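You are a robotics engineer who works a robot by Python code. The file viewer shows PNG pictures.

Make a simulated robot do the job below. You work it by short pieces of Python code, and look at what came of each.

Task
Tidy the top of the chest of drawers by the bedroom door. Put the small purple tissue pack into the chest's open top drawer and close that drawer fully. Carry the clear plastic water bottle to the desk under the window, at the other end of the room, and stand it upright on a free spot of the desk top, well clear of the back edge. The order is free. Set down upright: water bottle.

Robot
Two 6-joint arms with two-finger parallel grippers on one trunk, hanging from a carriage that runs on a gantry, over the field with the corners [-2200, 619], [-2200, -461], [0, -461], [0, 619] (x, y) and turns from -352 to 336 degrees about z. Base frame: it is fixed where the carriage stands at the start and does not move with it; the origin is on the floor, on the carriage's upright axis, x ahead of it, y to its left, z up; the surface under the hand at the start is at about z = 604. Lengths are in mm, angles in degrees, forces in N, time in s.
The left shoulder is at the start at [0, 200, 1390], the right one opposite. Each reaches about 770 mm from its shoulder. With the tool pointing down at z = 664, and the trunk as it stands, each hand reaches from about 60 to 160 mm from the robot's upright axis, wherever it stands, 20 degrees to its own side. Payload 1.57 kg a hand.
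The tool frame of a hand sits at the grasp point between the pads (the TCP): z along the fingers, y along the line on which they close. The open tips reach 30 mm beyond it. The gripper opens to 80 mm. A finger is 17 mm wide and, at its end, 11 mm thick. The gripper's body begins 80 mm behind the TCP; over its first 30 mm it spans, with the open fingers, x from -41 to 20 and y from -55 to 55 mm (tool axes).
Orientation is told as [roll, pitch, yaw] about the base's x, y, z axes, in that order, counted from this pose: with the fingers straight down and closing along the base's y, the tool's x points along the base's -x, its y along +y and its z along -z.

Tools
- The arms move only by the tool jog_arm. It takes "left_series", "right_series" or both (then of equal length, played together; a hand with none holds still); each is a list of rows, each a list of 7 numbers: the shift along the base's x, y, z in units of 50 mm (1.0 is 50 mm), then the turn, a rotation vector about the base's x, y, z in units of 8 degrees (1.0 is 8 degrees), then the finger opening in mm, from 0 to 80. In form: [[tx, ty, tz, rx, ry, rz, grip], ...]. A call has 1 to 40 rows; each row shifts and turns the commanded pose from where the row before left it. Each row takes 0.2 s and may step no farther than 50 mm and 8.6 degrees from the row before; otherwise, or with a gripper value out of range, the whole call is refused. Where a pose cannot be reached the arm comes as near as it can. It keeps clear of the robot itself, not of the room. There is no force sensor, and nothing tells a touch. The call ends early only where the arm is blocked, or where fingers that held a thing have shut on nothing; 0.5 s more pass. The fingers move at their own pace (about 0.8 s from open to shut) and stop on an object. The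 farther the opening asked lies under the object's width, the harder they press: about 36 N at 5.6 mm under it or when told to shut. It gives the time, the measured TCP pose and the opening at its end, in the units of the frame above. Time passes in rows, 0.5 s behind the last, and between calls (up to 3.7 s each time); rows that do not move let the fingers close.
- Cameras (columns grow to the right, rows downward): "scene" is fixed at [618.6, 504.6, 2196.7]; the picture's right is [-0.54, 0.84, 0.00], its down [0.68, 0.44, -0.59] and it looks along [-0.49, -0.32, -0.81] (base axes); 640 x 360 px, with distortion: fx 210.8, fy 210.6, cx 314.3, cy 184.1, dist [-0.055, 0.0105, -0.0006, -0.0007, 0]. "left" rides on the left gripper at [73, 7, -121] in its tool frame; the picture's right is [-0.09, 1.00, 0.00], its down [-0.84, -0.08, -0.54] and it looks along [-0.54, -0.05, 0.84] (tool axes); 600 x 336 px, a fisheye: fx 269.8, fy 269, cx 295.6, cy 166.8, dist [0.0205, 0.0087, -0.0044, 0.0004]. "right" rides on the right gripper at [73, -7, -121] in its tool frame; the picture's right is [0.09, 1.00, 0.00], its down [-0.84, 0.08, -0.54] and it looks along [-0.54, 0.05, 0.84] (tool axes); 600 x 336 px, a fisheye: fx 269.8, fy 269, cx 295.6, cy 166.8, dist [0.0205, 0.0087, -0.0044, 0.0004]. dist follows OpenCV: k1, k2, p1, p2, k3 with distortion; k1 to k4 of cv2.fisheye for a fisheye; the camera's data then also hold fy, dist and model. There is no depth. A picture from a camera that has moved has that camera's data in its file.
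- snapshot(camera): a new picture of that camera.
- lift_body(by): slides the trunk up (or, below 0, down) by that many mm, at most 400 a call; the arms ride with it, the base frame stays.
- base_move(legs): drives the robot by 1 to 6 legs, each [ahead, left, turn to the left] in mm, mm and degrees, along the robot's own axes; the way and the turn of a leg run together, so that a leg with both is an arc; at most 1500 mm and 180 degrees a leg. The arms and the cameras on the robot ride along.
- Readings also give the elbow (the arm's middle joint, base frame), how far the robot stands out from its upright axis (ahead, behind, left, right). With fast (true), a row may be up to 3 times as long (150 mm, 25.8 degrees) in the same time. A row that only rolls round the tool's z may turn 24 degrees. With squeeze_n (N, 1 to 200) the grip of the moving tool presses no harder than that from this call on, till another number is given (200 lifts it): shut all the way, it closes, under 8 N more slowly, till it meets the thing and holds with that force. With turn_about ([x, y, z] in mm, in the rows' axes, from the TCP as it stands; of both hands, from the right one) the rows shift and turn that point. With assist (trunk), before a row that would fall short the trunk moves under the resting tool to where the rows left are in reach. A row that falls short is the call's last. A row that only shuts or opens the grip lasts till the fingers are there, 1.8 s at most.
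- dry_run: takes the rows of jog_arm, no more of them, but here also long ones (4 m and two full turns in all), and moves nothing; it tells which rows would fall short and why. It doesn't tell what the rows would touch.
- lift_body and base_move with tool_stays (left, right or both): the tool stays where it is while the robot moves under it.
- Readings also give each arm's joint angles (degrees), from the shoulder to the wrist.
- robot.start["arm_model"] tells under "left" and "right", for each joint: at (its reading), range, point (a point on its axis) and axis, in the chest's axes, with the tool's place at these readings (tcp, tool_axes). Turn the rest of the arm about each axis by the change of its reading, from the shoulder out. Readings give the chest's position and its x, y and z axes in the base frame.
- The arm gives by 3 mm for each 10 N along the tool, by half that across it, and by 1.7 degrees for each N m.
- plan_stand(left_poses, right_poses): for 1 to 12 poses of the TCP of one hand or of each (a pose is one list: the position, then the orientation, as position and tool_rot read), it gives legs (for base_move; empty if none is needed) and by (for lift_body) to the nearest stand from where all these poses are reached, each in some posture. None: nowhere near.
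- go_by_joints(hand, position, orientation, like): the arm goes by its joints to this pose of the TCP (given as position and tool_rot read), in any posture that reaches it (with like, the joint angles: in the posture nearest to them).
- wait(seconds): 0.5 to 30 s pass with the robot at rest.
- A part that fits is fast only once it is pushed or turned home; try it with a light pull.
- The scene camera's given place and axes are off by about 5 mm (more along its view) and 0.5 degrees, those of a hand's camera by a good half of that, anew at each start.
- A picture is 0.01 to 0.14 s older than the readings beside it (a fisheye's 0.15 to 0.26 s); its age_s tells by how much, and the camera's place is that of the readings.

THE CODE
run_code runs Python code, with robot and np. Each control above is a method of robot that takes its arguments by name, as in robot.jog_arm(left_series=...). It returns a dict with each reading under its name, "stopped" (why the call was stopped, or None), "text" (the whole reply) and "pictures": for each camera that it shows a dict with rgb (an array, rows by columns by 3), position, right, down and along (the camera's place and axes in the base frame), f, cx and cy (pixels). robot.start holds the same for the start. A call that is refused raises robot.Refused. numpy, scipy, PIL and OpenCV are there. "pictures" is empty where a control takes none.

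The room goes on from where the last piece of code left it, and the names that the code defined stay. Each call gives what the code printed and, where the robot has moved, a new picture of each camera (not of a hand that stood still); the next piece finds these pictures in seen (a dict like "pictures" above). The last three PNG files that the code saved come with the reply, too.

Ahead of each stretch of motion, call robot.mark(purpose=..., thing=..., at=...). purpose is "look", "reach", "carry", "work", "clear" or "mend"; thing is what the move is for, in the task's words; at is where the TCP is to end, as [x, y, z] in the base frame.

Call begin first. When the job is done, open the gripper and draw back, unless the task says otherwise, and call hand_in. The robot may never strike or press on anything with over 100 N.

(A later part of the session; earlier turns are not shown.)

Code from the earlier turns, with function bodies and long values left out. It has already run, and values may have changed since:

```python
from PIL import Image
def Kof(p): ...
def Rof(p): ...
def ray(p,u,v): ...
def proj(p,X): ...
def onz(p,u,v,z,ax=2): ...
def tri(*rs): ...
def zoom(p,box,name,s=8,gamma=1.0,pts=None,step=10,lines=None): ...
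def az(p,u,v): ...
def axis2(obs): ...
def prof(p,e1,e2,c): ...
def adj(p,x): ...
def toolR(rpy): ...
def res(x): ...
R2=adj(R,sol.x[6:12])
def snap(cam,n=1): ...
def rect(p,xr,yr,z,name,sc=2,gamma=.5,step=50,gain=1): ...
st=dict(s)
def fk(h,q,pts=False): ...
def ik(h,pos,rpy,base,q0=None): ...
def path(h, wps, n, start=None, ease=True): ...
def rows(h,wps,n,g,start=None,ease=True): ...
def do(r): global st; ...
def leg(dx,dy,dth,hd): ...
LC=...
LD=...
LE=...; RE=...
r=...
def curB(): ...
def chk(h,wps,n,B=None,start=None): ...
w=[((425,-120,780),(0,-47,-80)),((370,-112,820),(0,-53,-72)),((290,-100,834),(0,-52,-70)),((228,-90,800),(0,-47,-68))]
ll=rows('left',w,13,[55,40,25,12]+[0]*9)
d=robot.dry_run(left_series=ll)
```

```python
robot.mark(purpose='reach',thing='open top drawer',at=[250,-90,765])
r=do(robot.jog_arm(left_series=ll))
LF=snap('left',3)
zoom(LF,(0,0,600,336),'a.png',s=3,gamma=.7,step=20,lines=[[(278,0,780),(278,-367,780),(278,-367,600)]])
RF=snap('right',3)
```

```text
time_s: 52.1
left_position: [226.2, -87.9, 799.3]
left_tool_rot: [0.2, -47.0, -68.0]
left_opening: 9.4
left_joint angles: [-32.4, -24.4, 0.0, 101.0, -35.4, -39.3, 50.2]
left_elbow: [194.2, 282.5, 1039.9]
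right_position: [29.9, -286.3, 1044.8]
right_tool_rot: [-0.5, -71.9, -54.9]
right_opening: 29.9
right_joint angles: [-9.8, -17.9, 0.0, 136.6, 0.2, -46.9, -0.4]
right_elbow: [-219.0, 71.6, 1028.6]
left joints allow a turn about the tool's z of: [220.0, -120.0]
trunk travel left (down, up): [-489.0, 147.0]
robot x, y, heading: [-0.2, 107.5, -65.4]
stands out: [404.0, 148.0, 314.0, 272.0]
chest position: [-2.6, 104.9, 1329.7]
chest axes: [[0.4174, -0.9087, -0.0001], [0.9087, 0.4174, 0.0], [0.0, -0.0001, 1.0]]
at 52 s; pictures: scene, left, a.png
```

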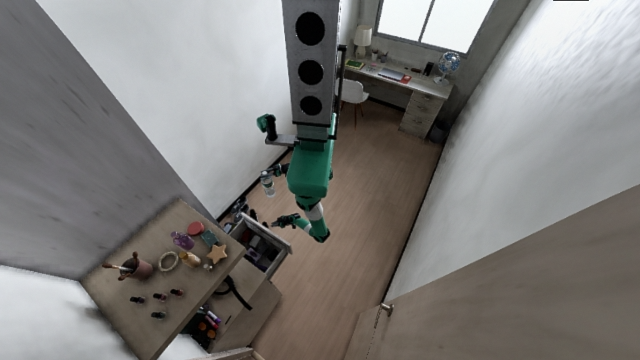

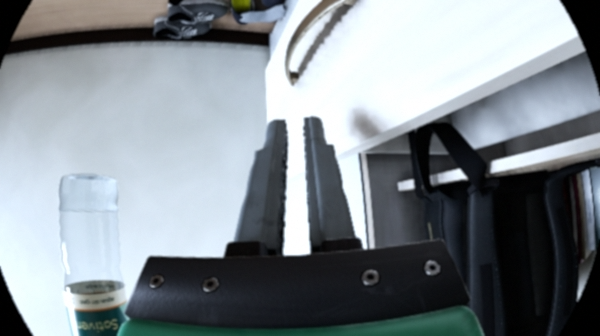

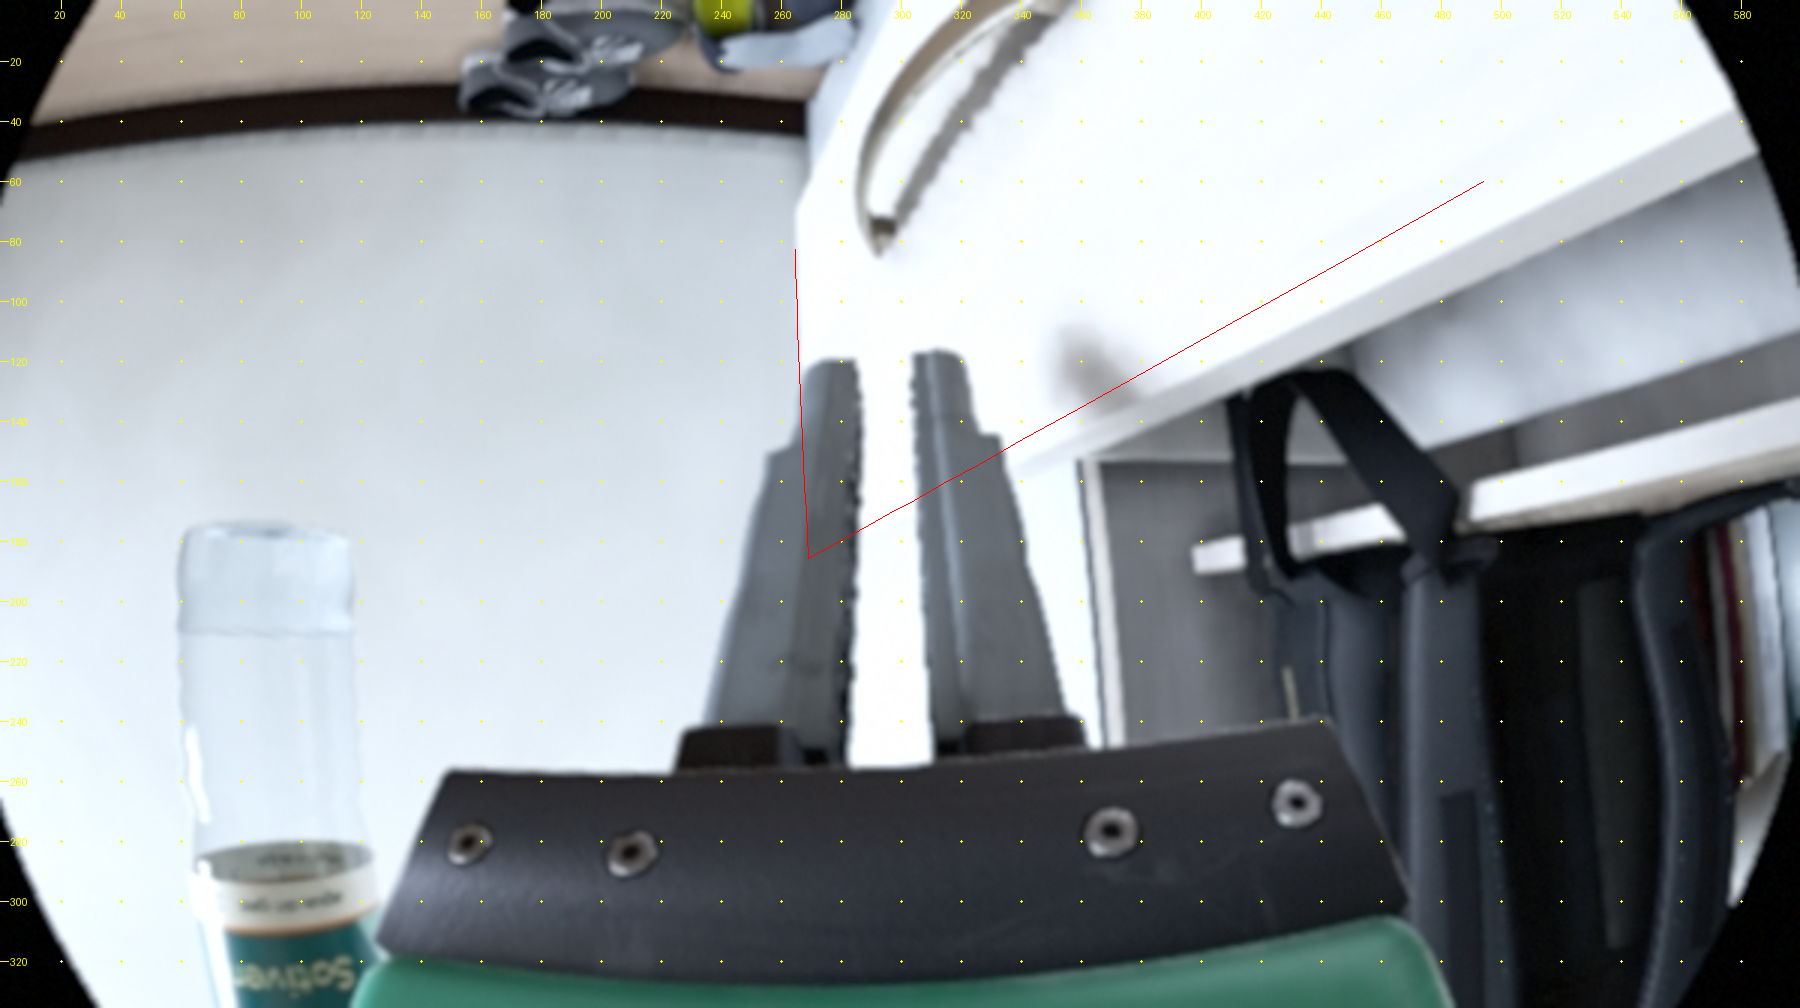

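```python
print('loop bottom',tri(ray(LF,437,123),ray(RE,538,5.5),ray(LC,340,148)))
print('top right corner',tri(ray(LF,398,191),ray(RE,474.5,53)),tri(ray(LF,397,182),ray(RE,474.5,45.5)))
print('handle end',onz(LF,293,82,280,0))
print('panel top',[onz(LF,*uv,280,0) for uv in [(577,35),(480,82),(380,133)]],[onz(LF,*uv,297,0) for uv in [(585,50),(500,92),(400,136)]])
SF=snap('scene',6); rect(SF,(200,600),(-420,180),782,'a.png',sc=2,gain=1.1,gamma=.7)
print('carcass edge',[onz(R2,467.5,27,782),onz(R2,460.5,25,782)])
w=[((238,-88,768),(0,-46,-66)),((270,-86,764),(0,-46,-58)),((370,-80,764),(0,-48,-42)),((465,-76,764),(0,-50,-25))]
chk('left',w,16)
```

```text
loop bottom (array([ 495.9, -221.3,  711.1]), [6.7, 5.0, 2.9])
top right corner (array([ 530.7, -365.4,  801.2]), [1.6, 1.6]) (array([ 532.4, -367. ,  783.7]), [2.0, 2.0])
handle end [ 280.   -229.46  673.04]
panel top [array([280.  ,  34.1 , 785.75]), array([280.  , -10.46, 784.53]), array([280.  , -83.85, 784.3 ])] [array([297.  ,  33.18, 785.09]), array([297.  , -10.51, 785.76]), array([297.  , -84.92, 784.97])]
carcass edge [array([528.3 ,  86.06, 782.  ]), array([529.36,  71.34, 782.  ])]
[226. -88. 799.] [  0. -47. -68.] [-32. -25.   0. 101. -35. -39.  49.] 16.3 0.0
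[227. -88. 795.] [  0. -47. -68.] [-31. -24.   0. 100. -35. -38.  49.] 17.2 0.0
[230. -88. 782.] [  0. -46. -68.] [-30. -23.   0.  96. -36. -35.  50.] 19.5 0.0
[236. -88. 769.] [  0. -46. -66.] [-28. -22.   0.  92. -37. -33.  52.] 21.8 0.0
[248. -88. 766.] [  0. -46. -64.] [-26. -21.   0.  91. -38. -33.  53.] 22.0 0.0
[267. -86. 764.] [  0. -46. -59.] [-23. -20.   0.  90. -39. -34.  56.] 20.9 0.0
[287. -85. 764.] [  0. -46. -55.] [-19. -19.   0.  89. -39. -34.  55.] 21.1 0.0
[308. -84. 764.] [  0. -46. -51.] [-14. -18.   0.  88. -39. -33.  54.] 22.1 0.0
[330. -82. 764.] [  0. -47. -48.] [ -9. -17.   0.  87. -38. -32.  52.] 23.4 0.0
[352. -81. 764.] [  0. -48. -45.] [ -5. -15.   0.  85. -38. -31.  51.] 24.5 0.0
[374. -80. 764.] [  0. -48. -41.] [ -1. -13.   0.  83. -39. -30.  52.] 24.9 0.0
[395. -79. 764.] [  0. -49. -38.] [  2. -11.   0.  81. -40. -30.  53.] 24.8 0.0
[416. -78. 764.] [  0. -49. -34.] [  5.  -9.   0.  78. -42. -31.  56.] 24.5 0.0
[436. -77. 764.] [  0. -49. -30.] [  7.  -6.   0.  75. -44. -31.  59.] 24.0 0.0
[451. -76. 764.] [  0. -50. -28.] [  8.  -4.   0.  73. -46. -32.  61.] 23.5 0.0
[462. -76. 764.] [  0. -50. -26.] [  9.  -2.   0.  71. -47. -32.  63.] 23.1 0.0
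[465. -76. 764.] [  0. -50. -25.] [ 10.  -2.   0.  70. -48. -32.  64.] 23.0 0.0
at 52 s; pictures: a.png
```

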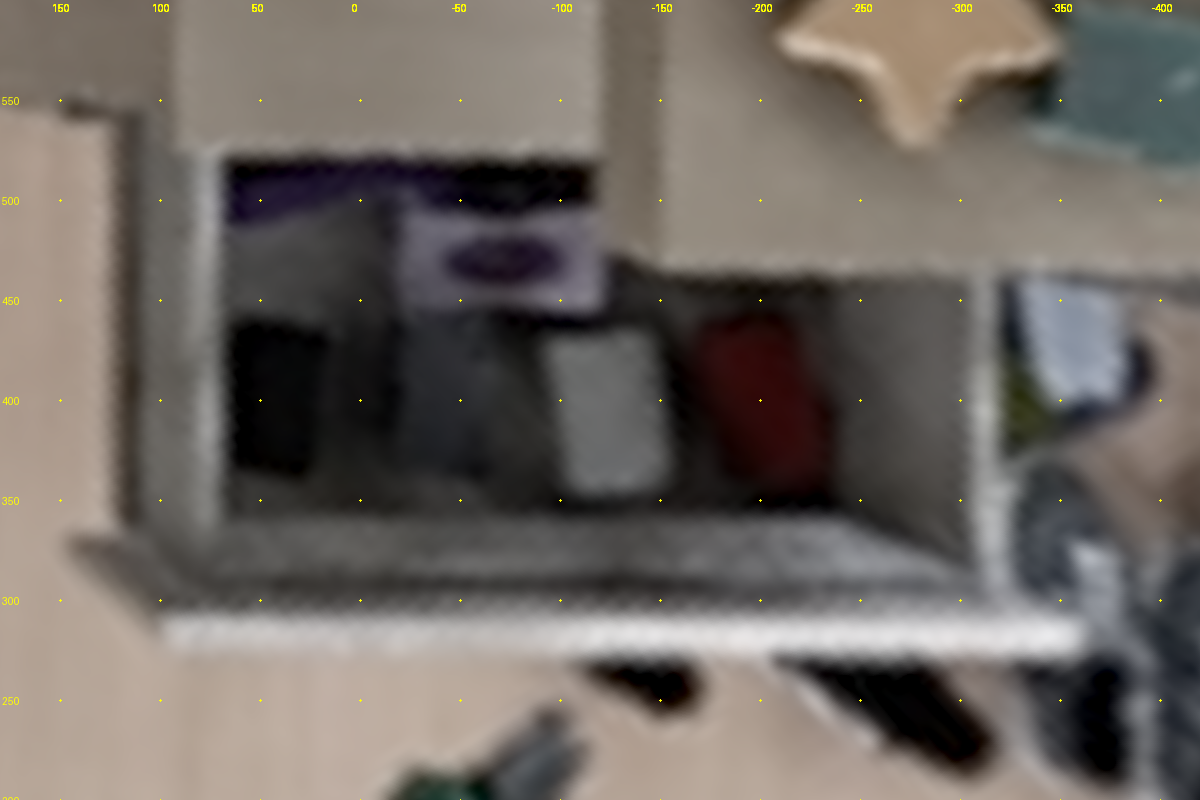

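```python
w=[((238,-88,768),(0,-46,-66)),((270,-86,764),(0,-46,-58)),((365,-82,764),(0,-48,-40)),((450,-82,764),(0,-50,-22))]
ll=rows('left',w,18,0)
d=robot.dry_run(left_series=ll); print(d['text'])
if 'every row' in d['text']:
    robot.mark(purpose='work',thing='open top drawer',at=[500,-82,764])
    r=do(robot.jog_arm(left_series=ll))
    LG=snap('left',3); RG=snap('right',3)
    zoom(LG,(0,0,600,336),'a.png',s=3,gamma=.8,step=20)
    im=np.hstack([RF['rgb'][:260,440:],RG['rgb'][:260,440:]]); Image.fromarray((255*(im/255)**.6).astype(np.uint8)).resize((1280,1040),Image.BICUBIC).save('b.png')
    SG=snap('scene',6); rect(SG,(300,700),(-420,180),782,'c.png',sc=2,gain=1.1,gamma=.7)
```

```text
left max step 19.07833587380093 4.112354442443194
every row is in reach
time_s: 56.2
left_position: [448.9, -85.0, 764.1]
left_tool_rot: [-0.3, -50.0, -22.1]
left_opening: 0.0
left_joint angles: [3.2, -1.0, 0.0, 69.4, -52.1, -38.3, 73.5]
left_elbow: [192.6, 161.5, 1025.1]
right_position: [28.9, -287.8, 1045.8]
right_tool_rot: [-0.7, -71.9, -54.8]
right_opening: 29.9
right_joint angles: [-9.8, -17.9, 0.0, 136.6, 0.2, -46.9, -0.4]
right_elbow: [-219.0, 71.6, 1028.6]
left joints allow a turn about the tool's z of: [240.0, -100.0]
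trunk travel left (down, up): [-489.0, 147.0]
robot x, y, heading: [-0.2, 107.5, -65.4]
stands out: [404.0, 127.0, 355.0, 273.0]
chest position: [-3.1, 104.5, 1329.7]
chest axes: [[0.4174, -0.9087, 0.0002], [0.9087, 0.4174, -0.0007], [0.0006, 0.0004, 1.0]]
at 58 s; pictures: scene, left, a.png, b.png, c.png
```

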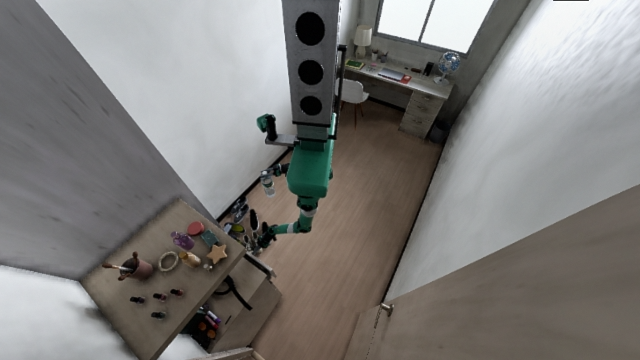

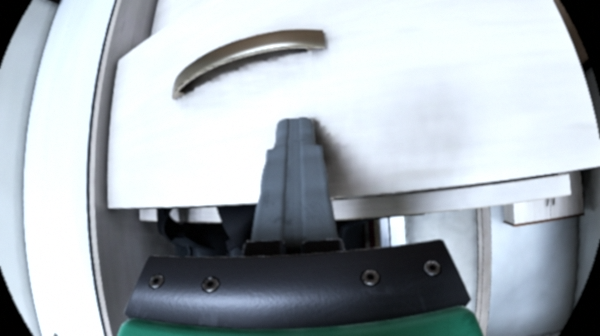

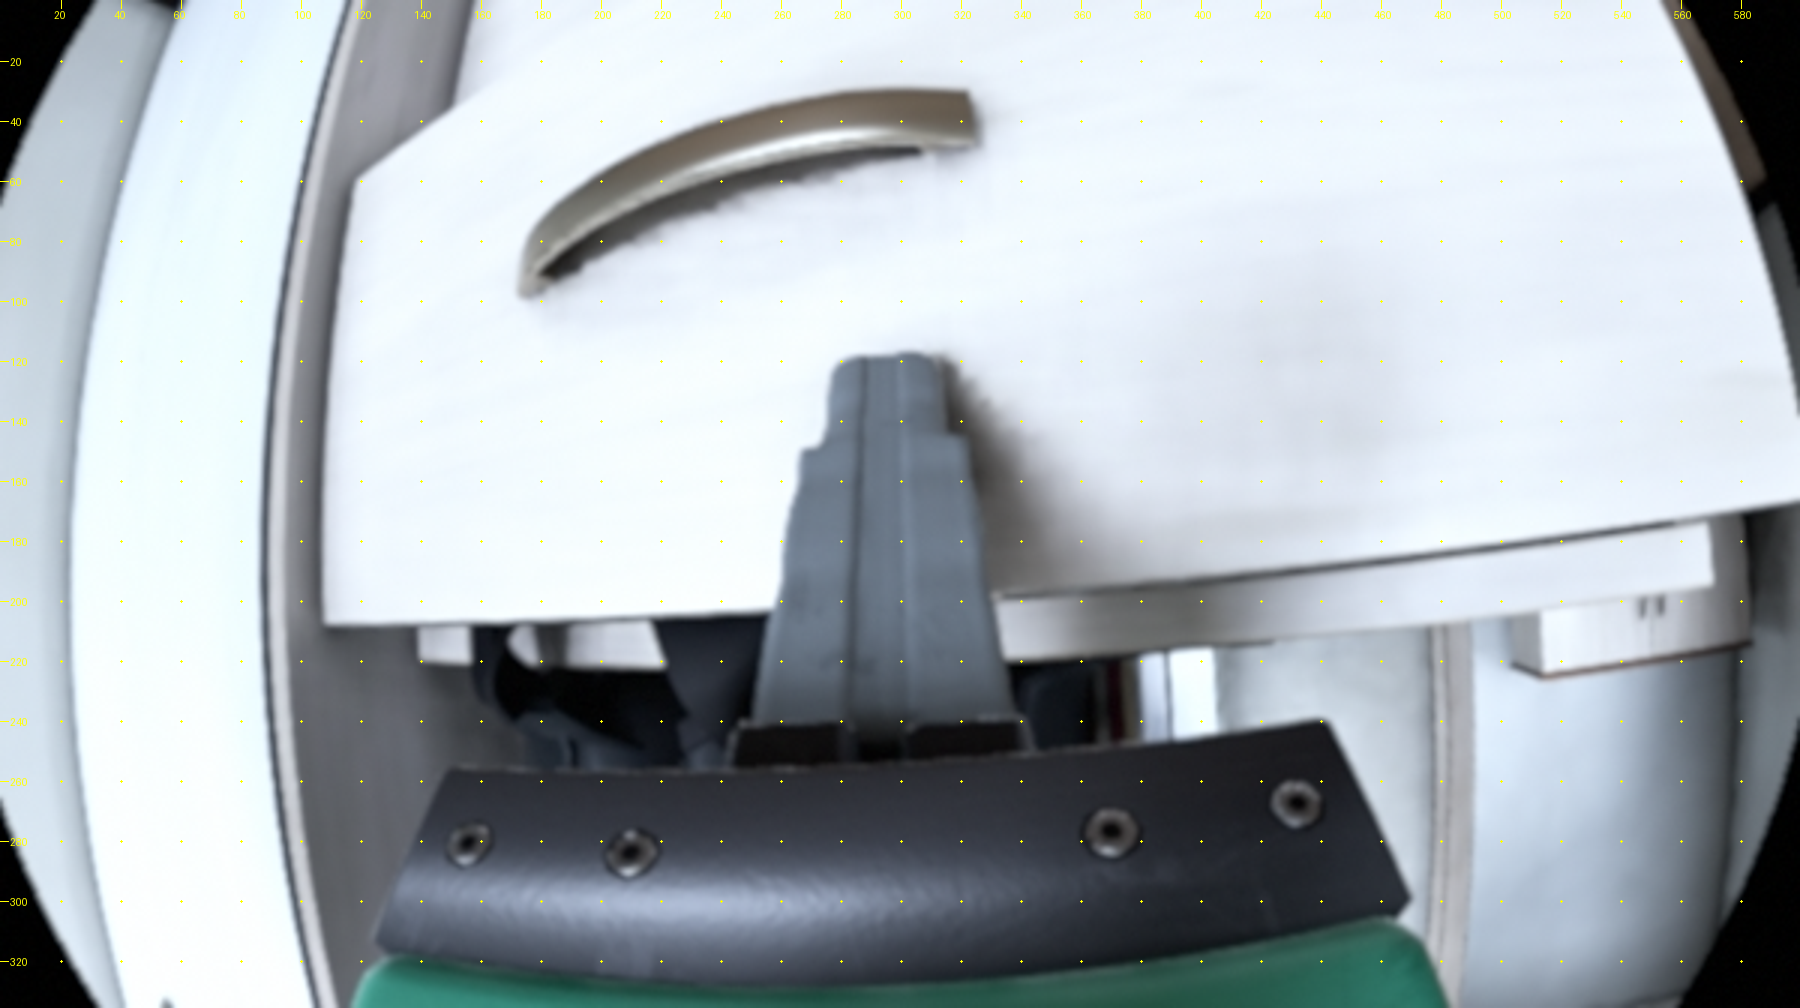

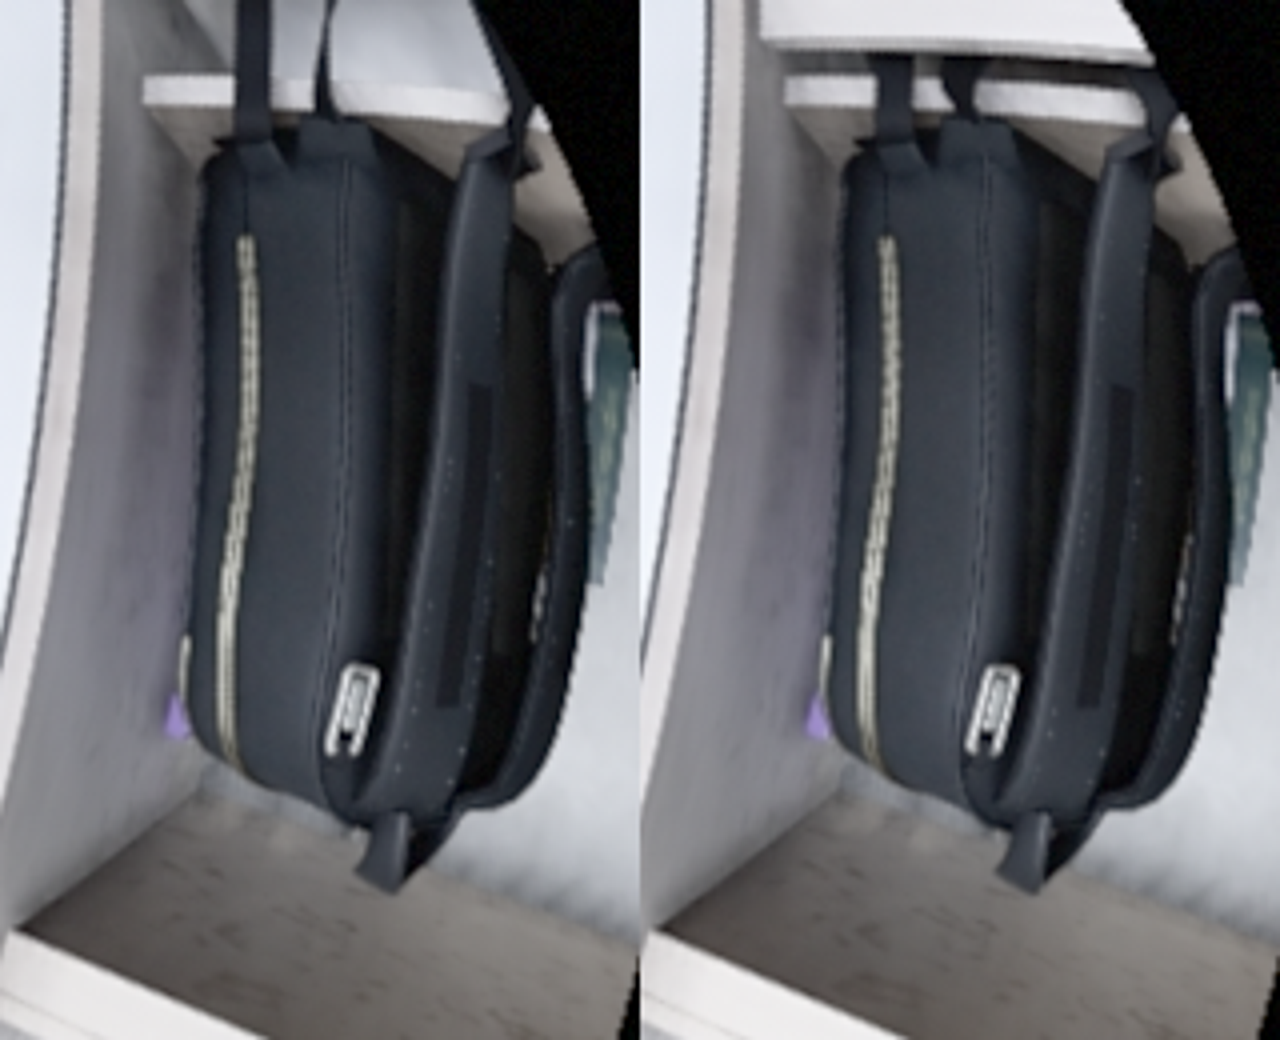

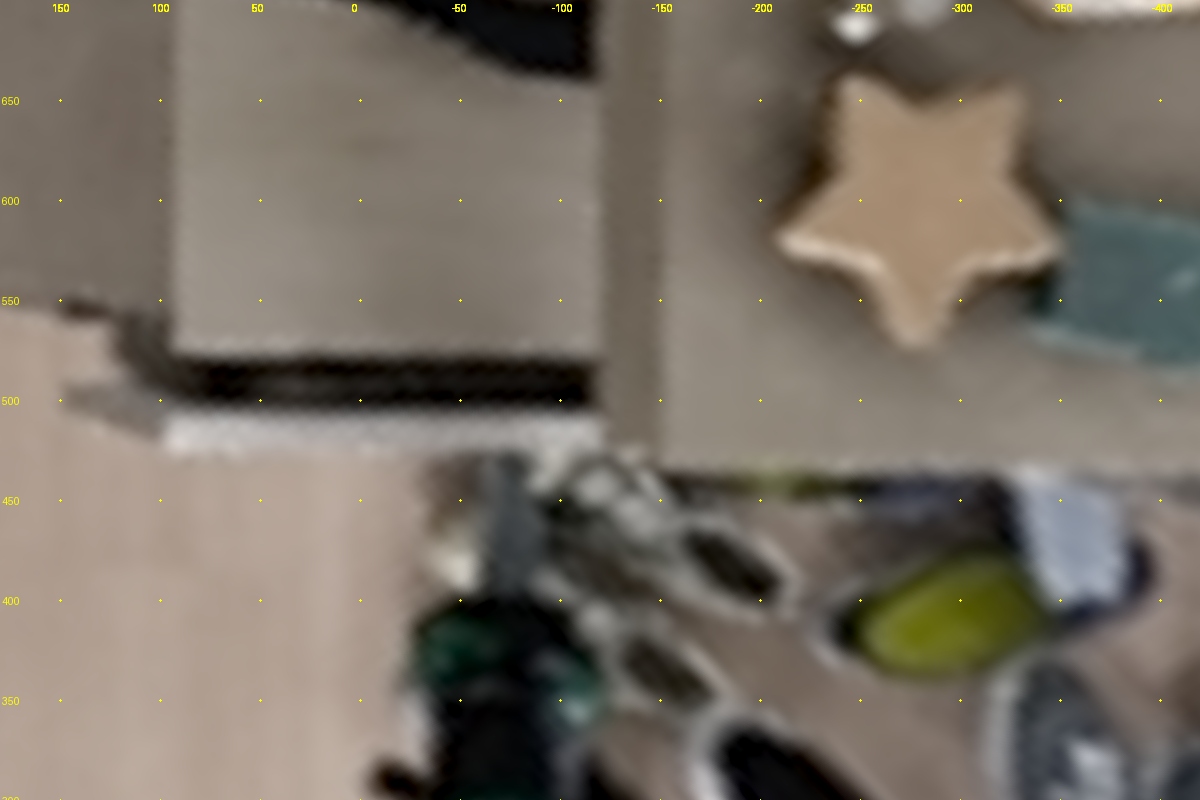

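```python
ll=[[x/50,0,0,0,0,0,0] for x in (5,9,9,8,6,4,2)]
d=robot.dry_run(left_series=ll); print(d['text'])
robot.mark(purpose='work',thing='open top drawer',at=[500,-84,764])
r=do(robot.jog_arm(left_series=ll))
LH=snap('left',3); RH=snap('right',3)
zoom(LH,(0,0,600,336),'a.png',s=3,gamma=1.3,step=20)
im=np.hstack([RG['rgb'][:130,440:],RH['rgb'][:130,440:]]); Image.fromarray((255*(im/255)**.6).astype(np.uint8)).resize((1920,780),Image.BICUBIC).save('b.png')
SH=snap('scene',6); rect(SH,(400,650),(-150,200),782,'c.png',sc=3,gain=1.1,gamma=.7,step=25)
```

```text
every row is in reach
time_s: 59.6
left_position: [490.9, -84.2, 764.8]
left_tool_rot: [-0.2, -49.7, -22.1]
left_opening: 0.0
left_joint angles: [11.6, 3.7, 0.0, 64.0, -48.7, -32.1, 65.7]
left_elbow: [210.1, 143.8, 1029.2]
right_position: [28.8, -287.6, 1045.8]
right_tool_rot: [-0.7, -71.9, -54.8]
right_opening: 29.9
right_joint angles: [-9.8, -17.9, 0.0, 136.7, 0.2, -46.9, -0.4]
right_elbow: [-219.0, 71.6, 1028.6]
left joints allow a turn about the tool's z of: [240.0, -100.0]
trunk travel left (down, up): [-489.0, 147.0]
robot x, y, heading: [-0.2, 107.5, -65.4]
stands out: [405.0, 127.0, 395.0, 273.0]
chest position: [-1.7, 104.8, 1328.8]
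chest axes: [[0.4174, -0.9087, -0.0001], [0.9087, 0.4174, -0.0007], [0.0007, 0.0002, 1.0]]
at 60 s; pictures: scene, left, a.png, b.png, c.png
```

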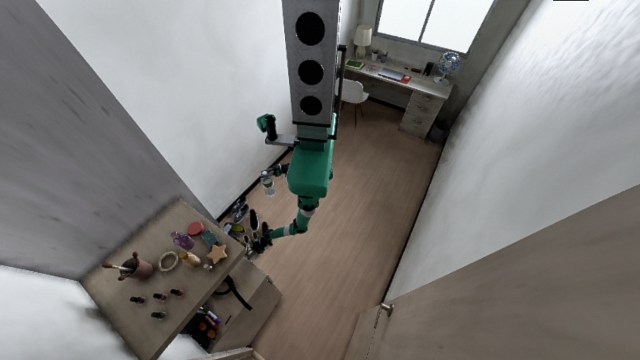

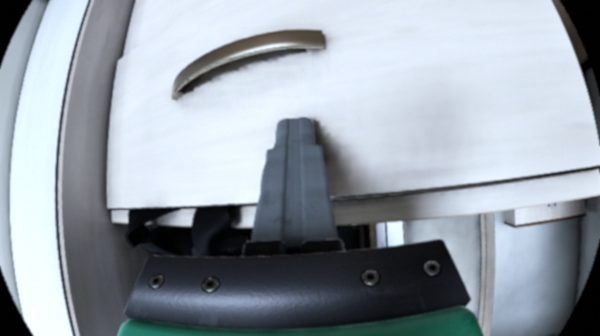

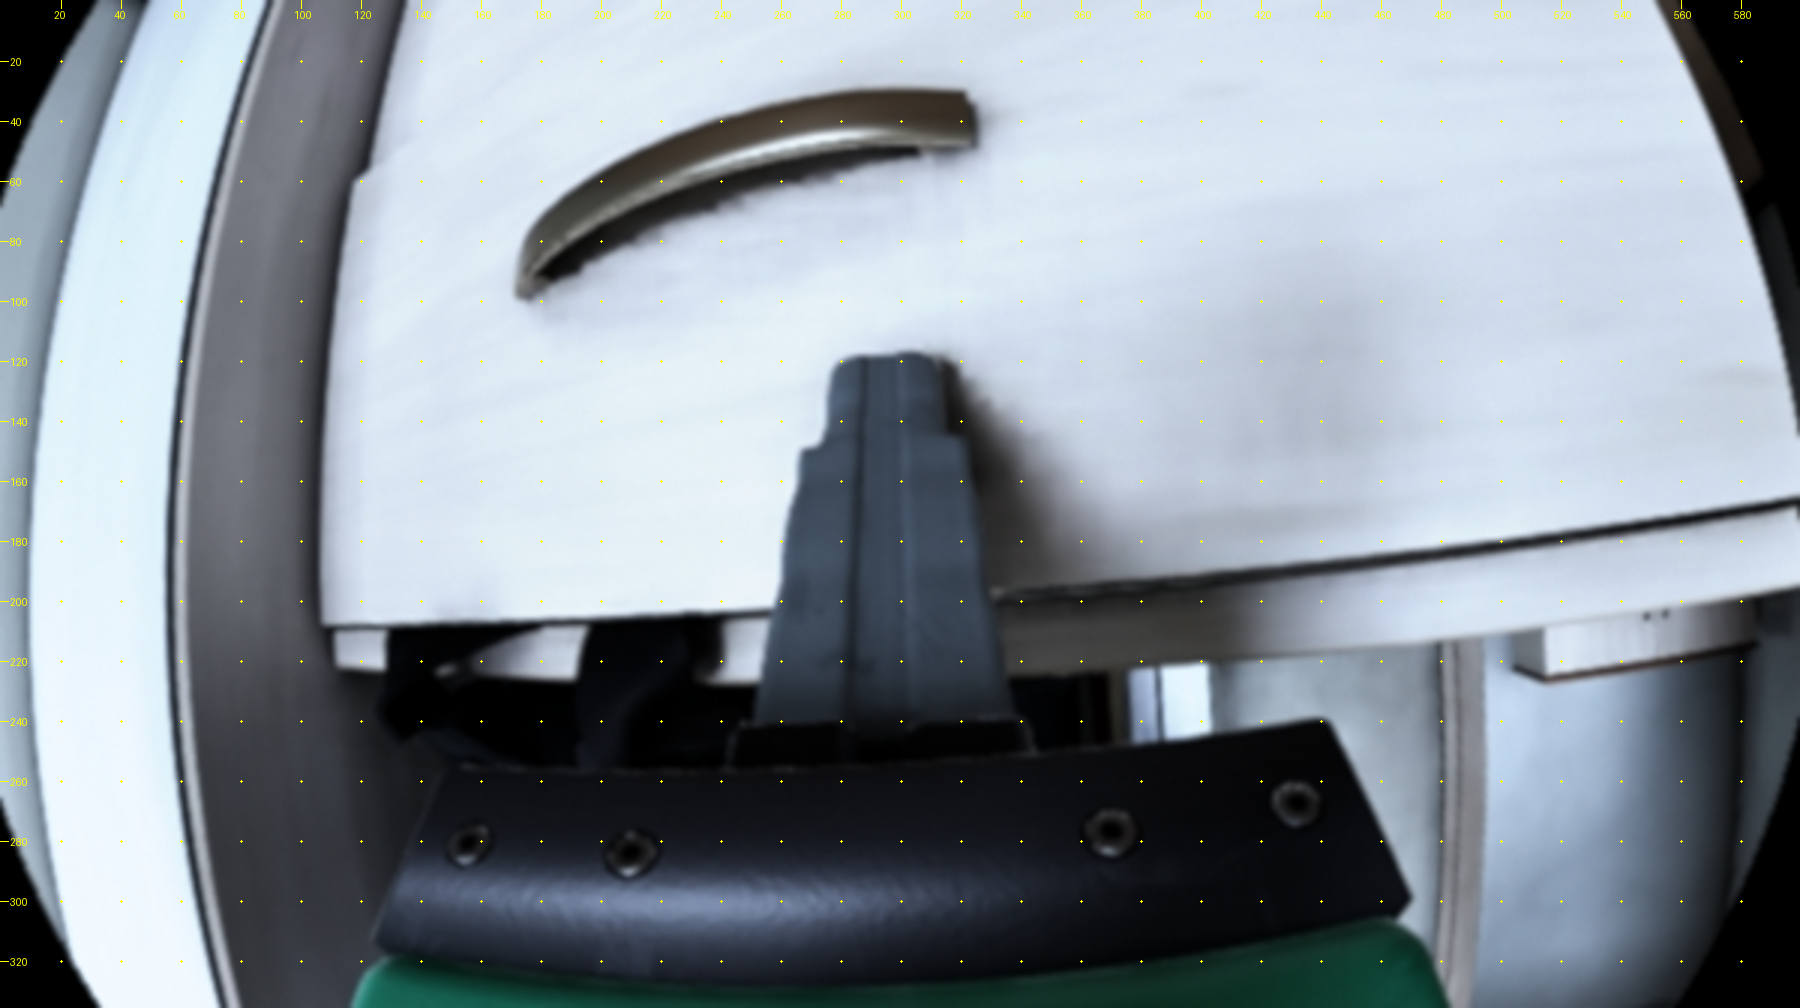

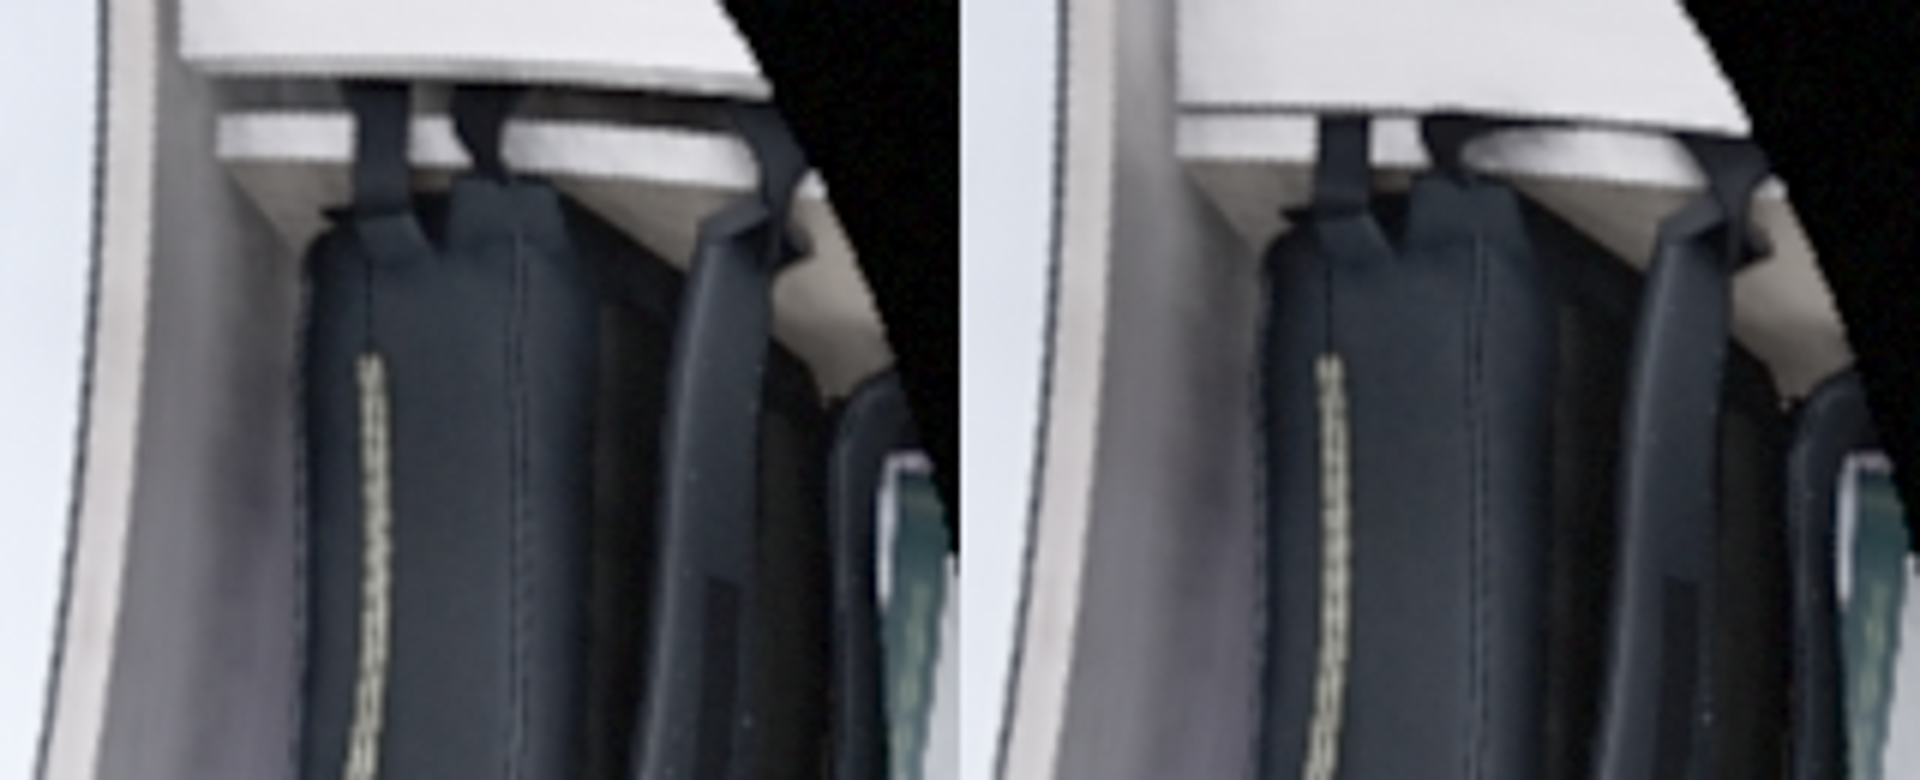

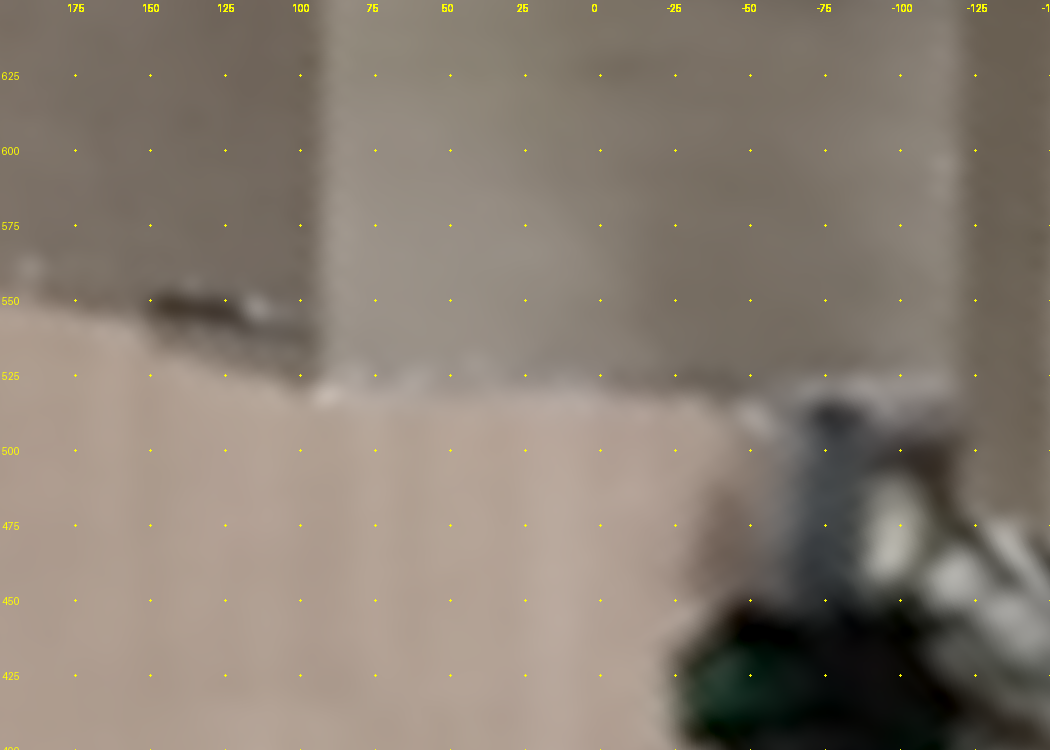

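```python
robot.mark(purpose='work',thing='open top drawer',at=[500,-84,764])
r=do(robot.jog_arm(left_series=[[x/50,0,0,0,0,0,0] for x in (3,4,3,2,1.5)]))
LI=snap('left',3); RI=snap('right',3)
im=np.hstack([LH['rgb'][0:240,80:200],LI['rgb'][0:240,80:200]]); Image.fromarray(im.astype(np.uint8)).resize((1200,1200),Image.BICUBIC).save('a.png')
im=np.hstack([RH['rgb'][:130,440:],RI['rgb'][:130,440:]]); Image.fromarray((255*(im/255)**.6).astype(np.uint8)).resize((1920,780),Image.BICUBIC).save('b.png')
SI=snap('scene',6); rect(SI,(400,650),(-150,200),782,'c.png',sc=3,gain=1.1,gamma=.7,step=25)
```

```text
time_s: 61.4
left_position: [498.4, -84.3, 764.7]
left_tool_rot: [-0.3, -49.7, -22.0]
left_opening: 0.0
left_joint angles: [13.4, 4.8, 0.0, 62.9, -47.5, -30.7, 63.4]
left_elbow: [214.5, 142.9, 1031.8]
right_position: [26.7, -286.9, 1044.7]
right_tool_rot: [-0.9, -71.8, -54.5]
right_opening: 29.9
right_joint angles: [-9.8, -17.9, 0.0, 136.6, 0.2, -46.8, -0.4]
right_elbow: [-219.0, 71.6, 1028.6]
left joints allow a turn about the tool's z of: [230.0, -110.0]
trunk travel left (down, up): [-489.0, 147.0]
robot x, y, heading: [-0.4, 107.5, -65.4]
stands out: [408.0, 128.0, 401.0, 274.0]
chest position: [-3.8, 105.7, 1329.6]
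chest axes: [[0.4173, -0.9088, -0.0007], [0.9088, 0.4173, -0.0021], [0.0022, 0.0003, 1.0]]
at 61 s; pictures: scene, left, a.png, b.png, c.png
```

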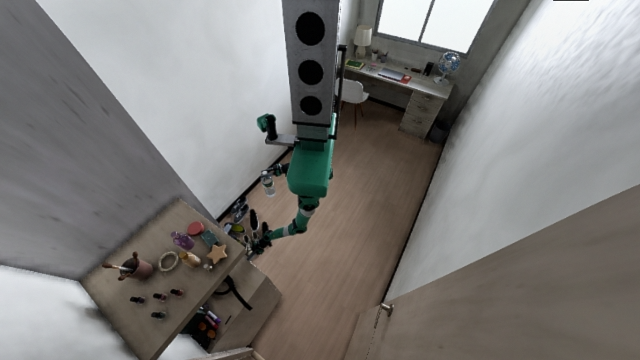

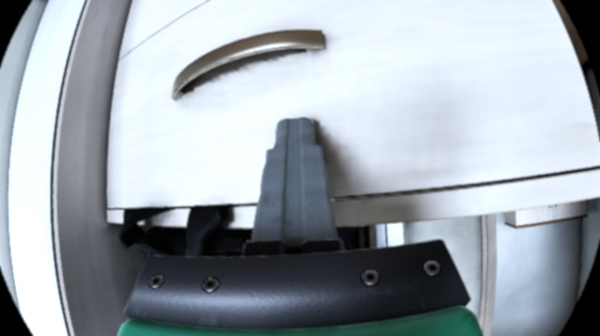

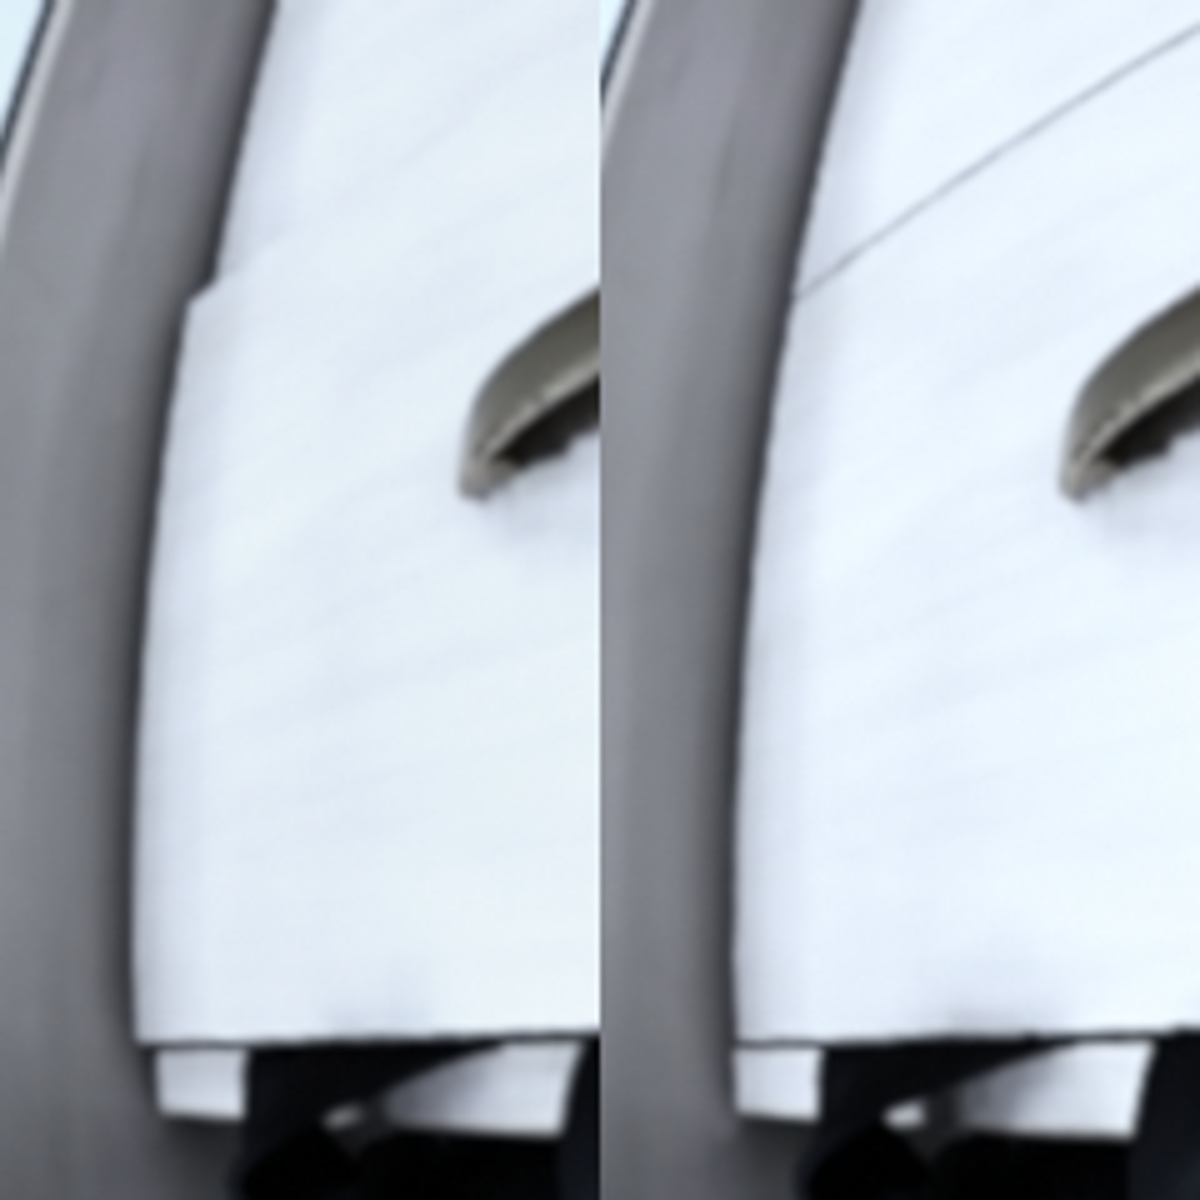

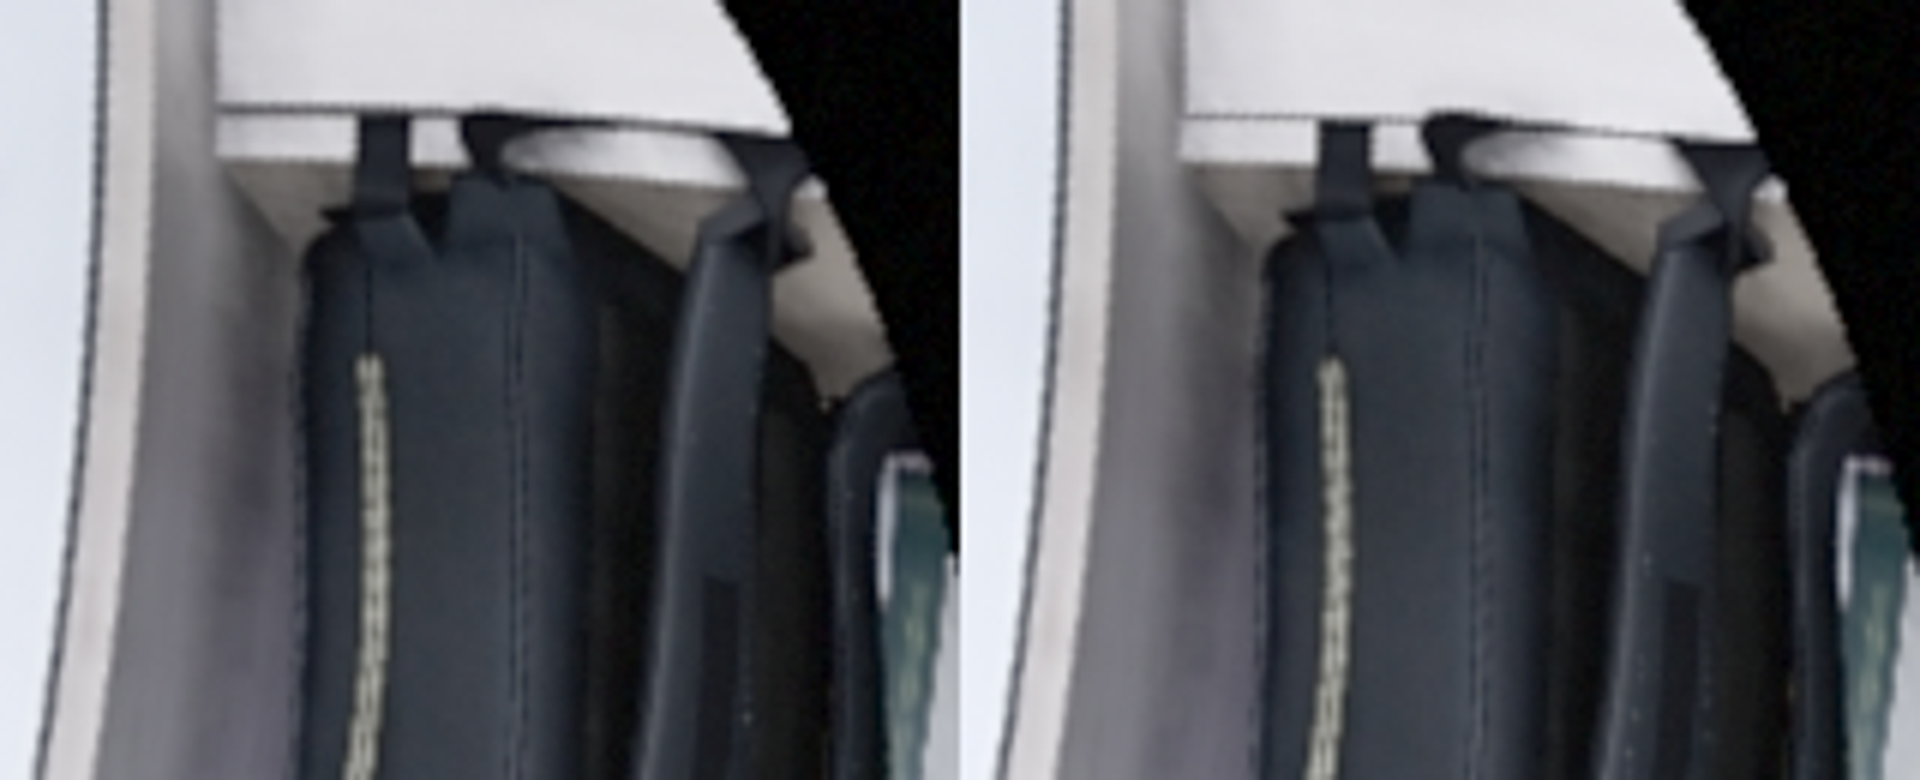

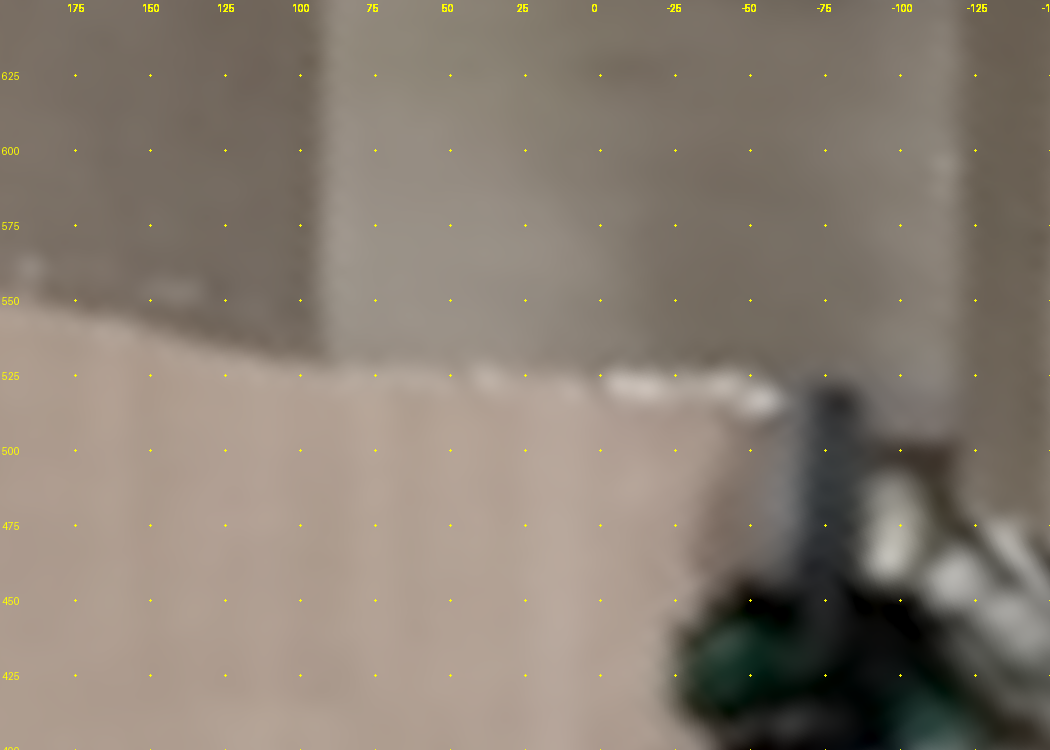

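```python
w=[((450,-84,785),(0,-52,-28)),((317,-111,950),(0,-66,-65))]
ll=rows('left',w,11,[0,0,0,20,40,60,80,80,80,80,80],start=((503.5,-84,764.5),(0,-50,-22)))
d=robot.dry_run(left_series=ll); print(d['text'])
if 'every row' in d['text']:
    robot.mark(purpose='clear',thing='open top drawer',at=[317,-111,950])
    r=do(robot.jog_arm(left_series=ll))
    RJ=snap('right',3)
    im=np.hstack([RF['rgb'][:130,440:],RJ['rgb'][:130,440:]]); Image.fromarray((255*(im/255)**.8).astype(np.uint8)).resize((1920,780),Image.BICUBIC).save('b.png')
    LJ=snap('left',3); zoom(LJ,(300,0,600,200),'a.png',s=5)
    SJ=snap('scene',6); rect(SJ,(400,650),(-150,200),782,'c.png',sc=3,gain=1.1,gamma=.7,step=25)
```

```text
left max step 33.184726214347386 6.381946825018697
every row is in reach
time_s: 64.1
left_position: [319.3, -109.1, 952.4]
left_tool_rot: [0.6, -66.0, -65.4]
left_opening: 80.0
left_joint angles: [0.1, -28.1, 0.0, 125.4, -0.6, -31.2, 0.4]
left_elbow: [133.2, 291.4, 1045.8]
right_position: [29.2, -286.6, 1045.0]
right_tool_rot: [-0.5, -71.9, -54.8]
right_opening: 29.9
right_joint angles: [-9.8, -17.9, 0.0, 136.7, 0.2, -46.9, -0.4]
right_elbow: [-219.0, 71.6, 1028.6]
left joints allow a turn about the tool's z of: [170.0, -170.0]
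trunk travel left (down, up): [-489.0, 147.0]
robot x, y, heading: [-0.2, 107.5, -65.4]
stands out: [404.0, 167.0, 263.0, 272.0]
chest position: [-2.9, 105.9, 1330.4]
chest axes: [[0.4174, -0.9087, -0.0001], [0.9087, 0.4174, 0.0], [0.0, -0.0001, 1.0]]
at 64 s; pictures: scene, left, b.png, a.png, c.png
```

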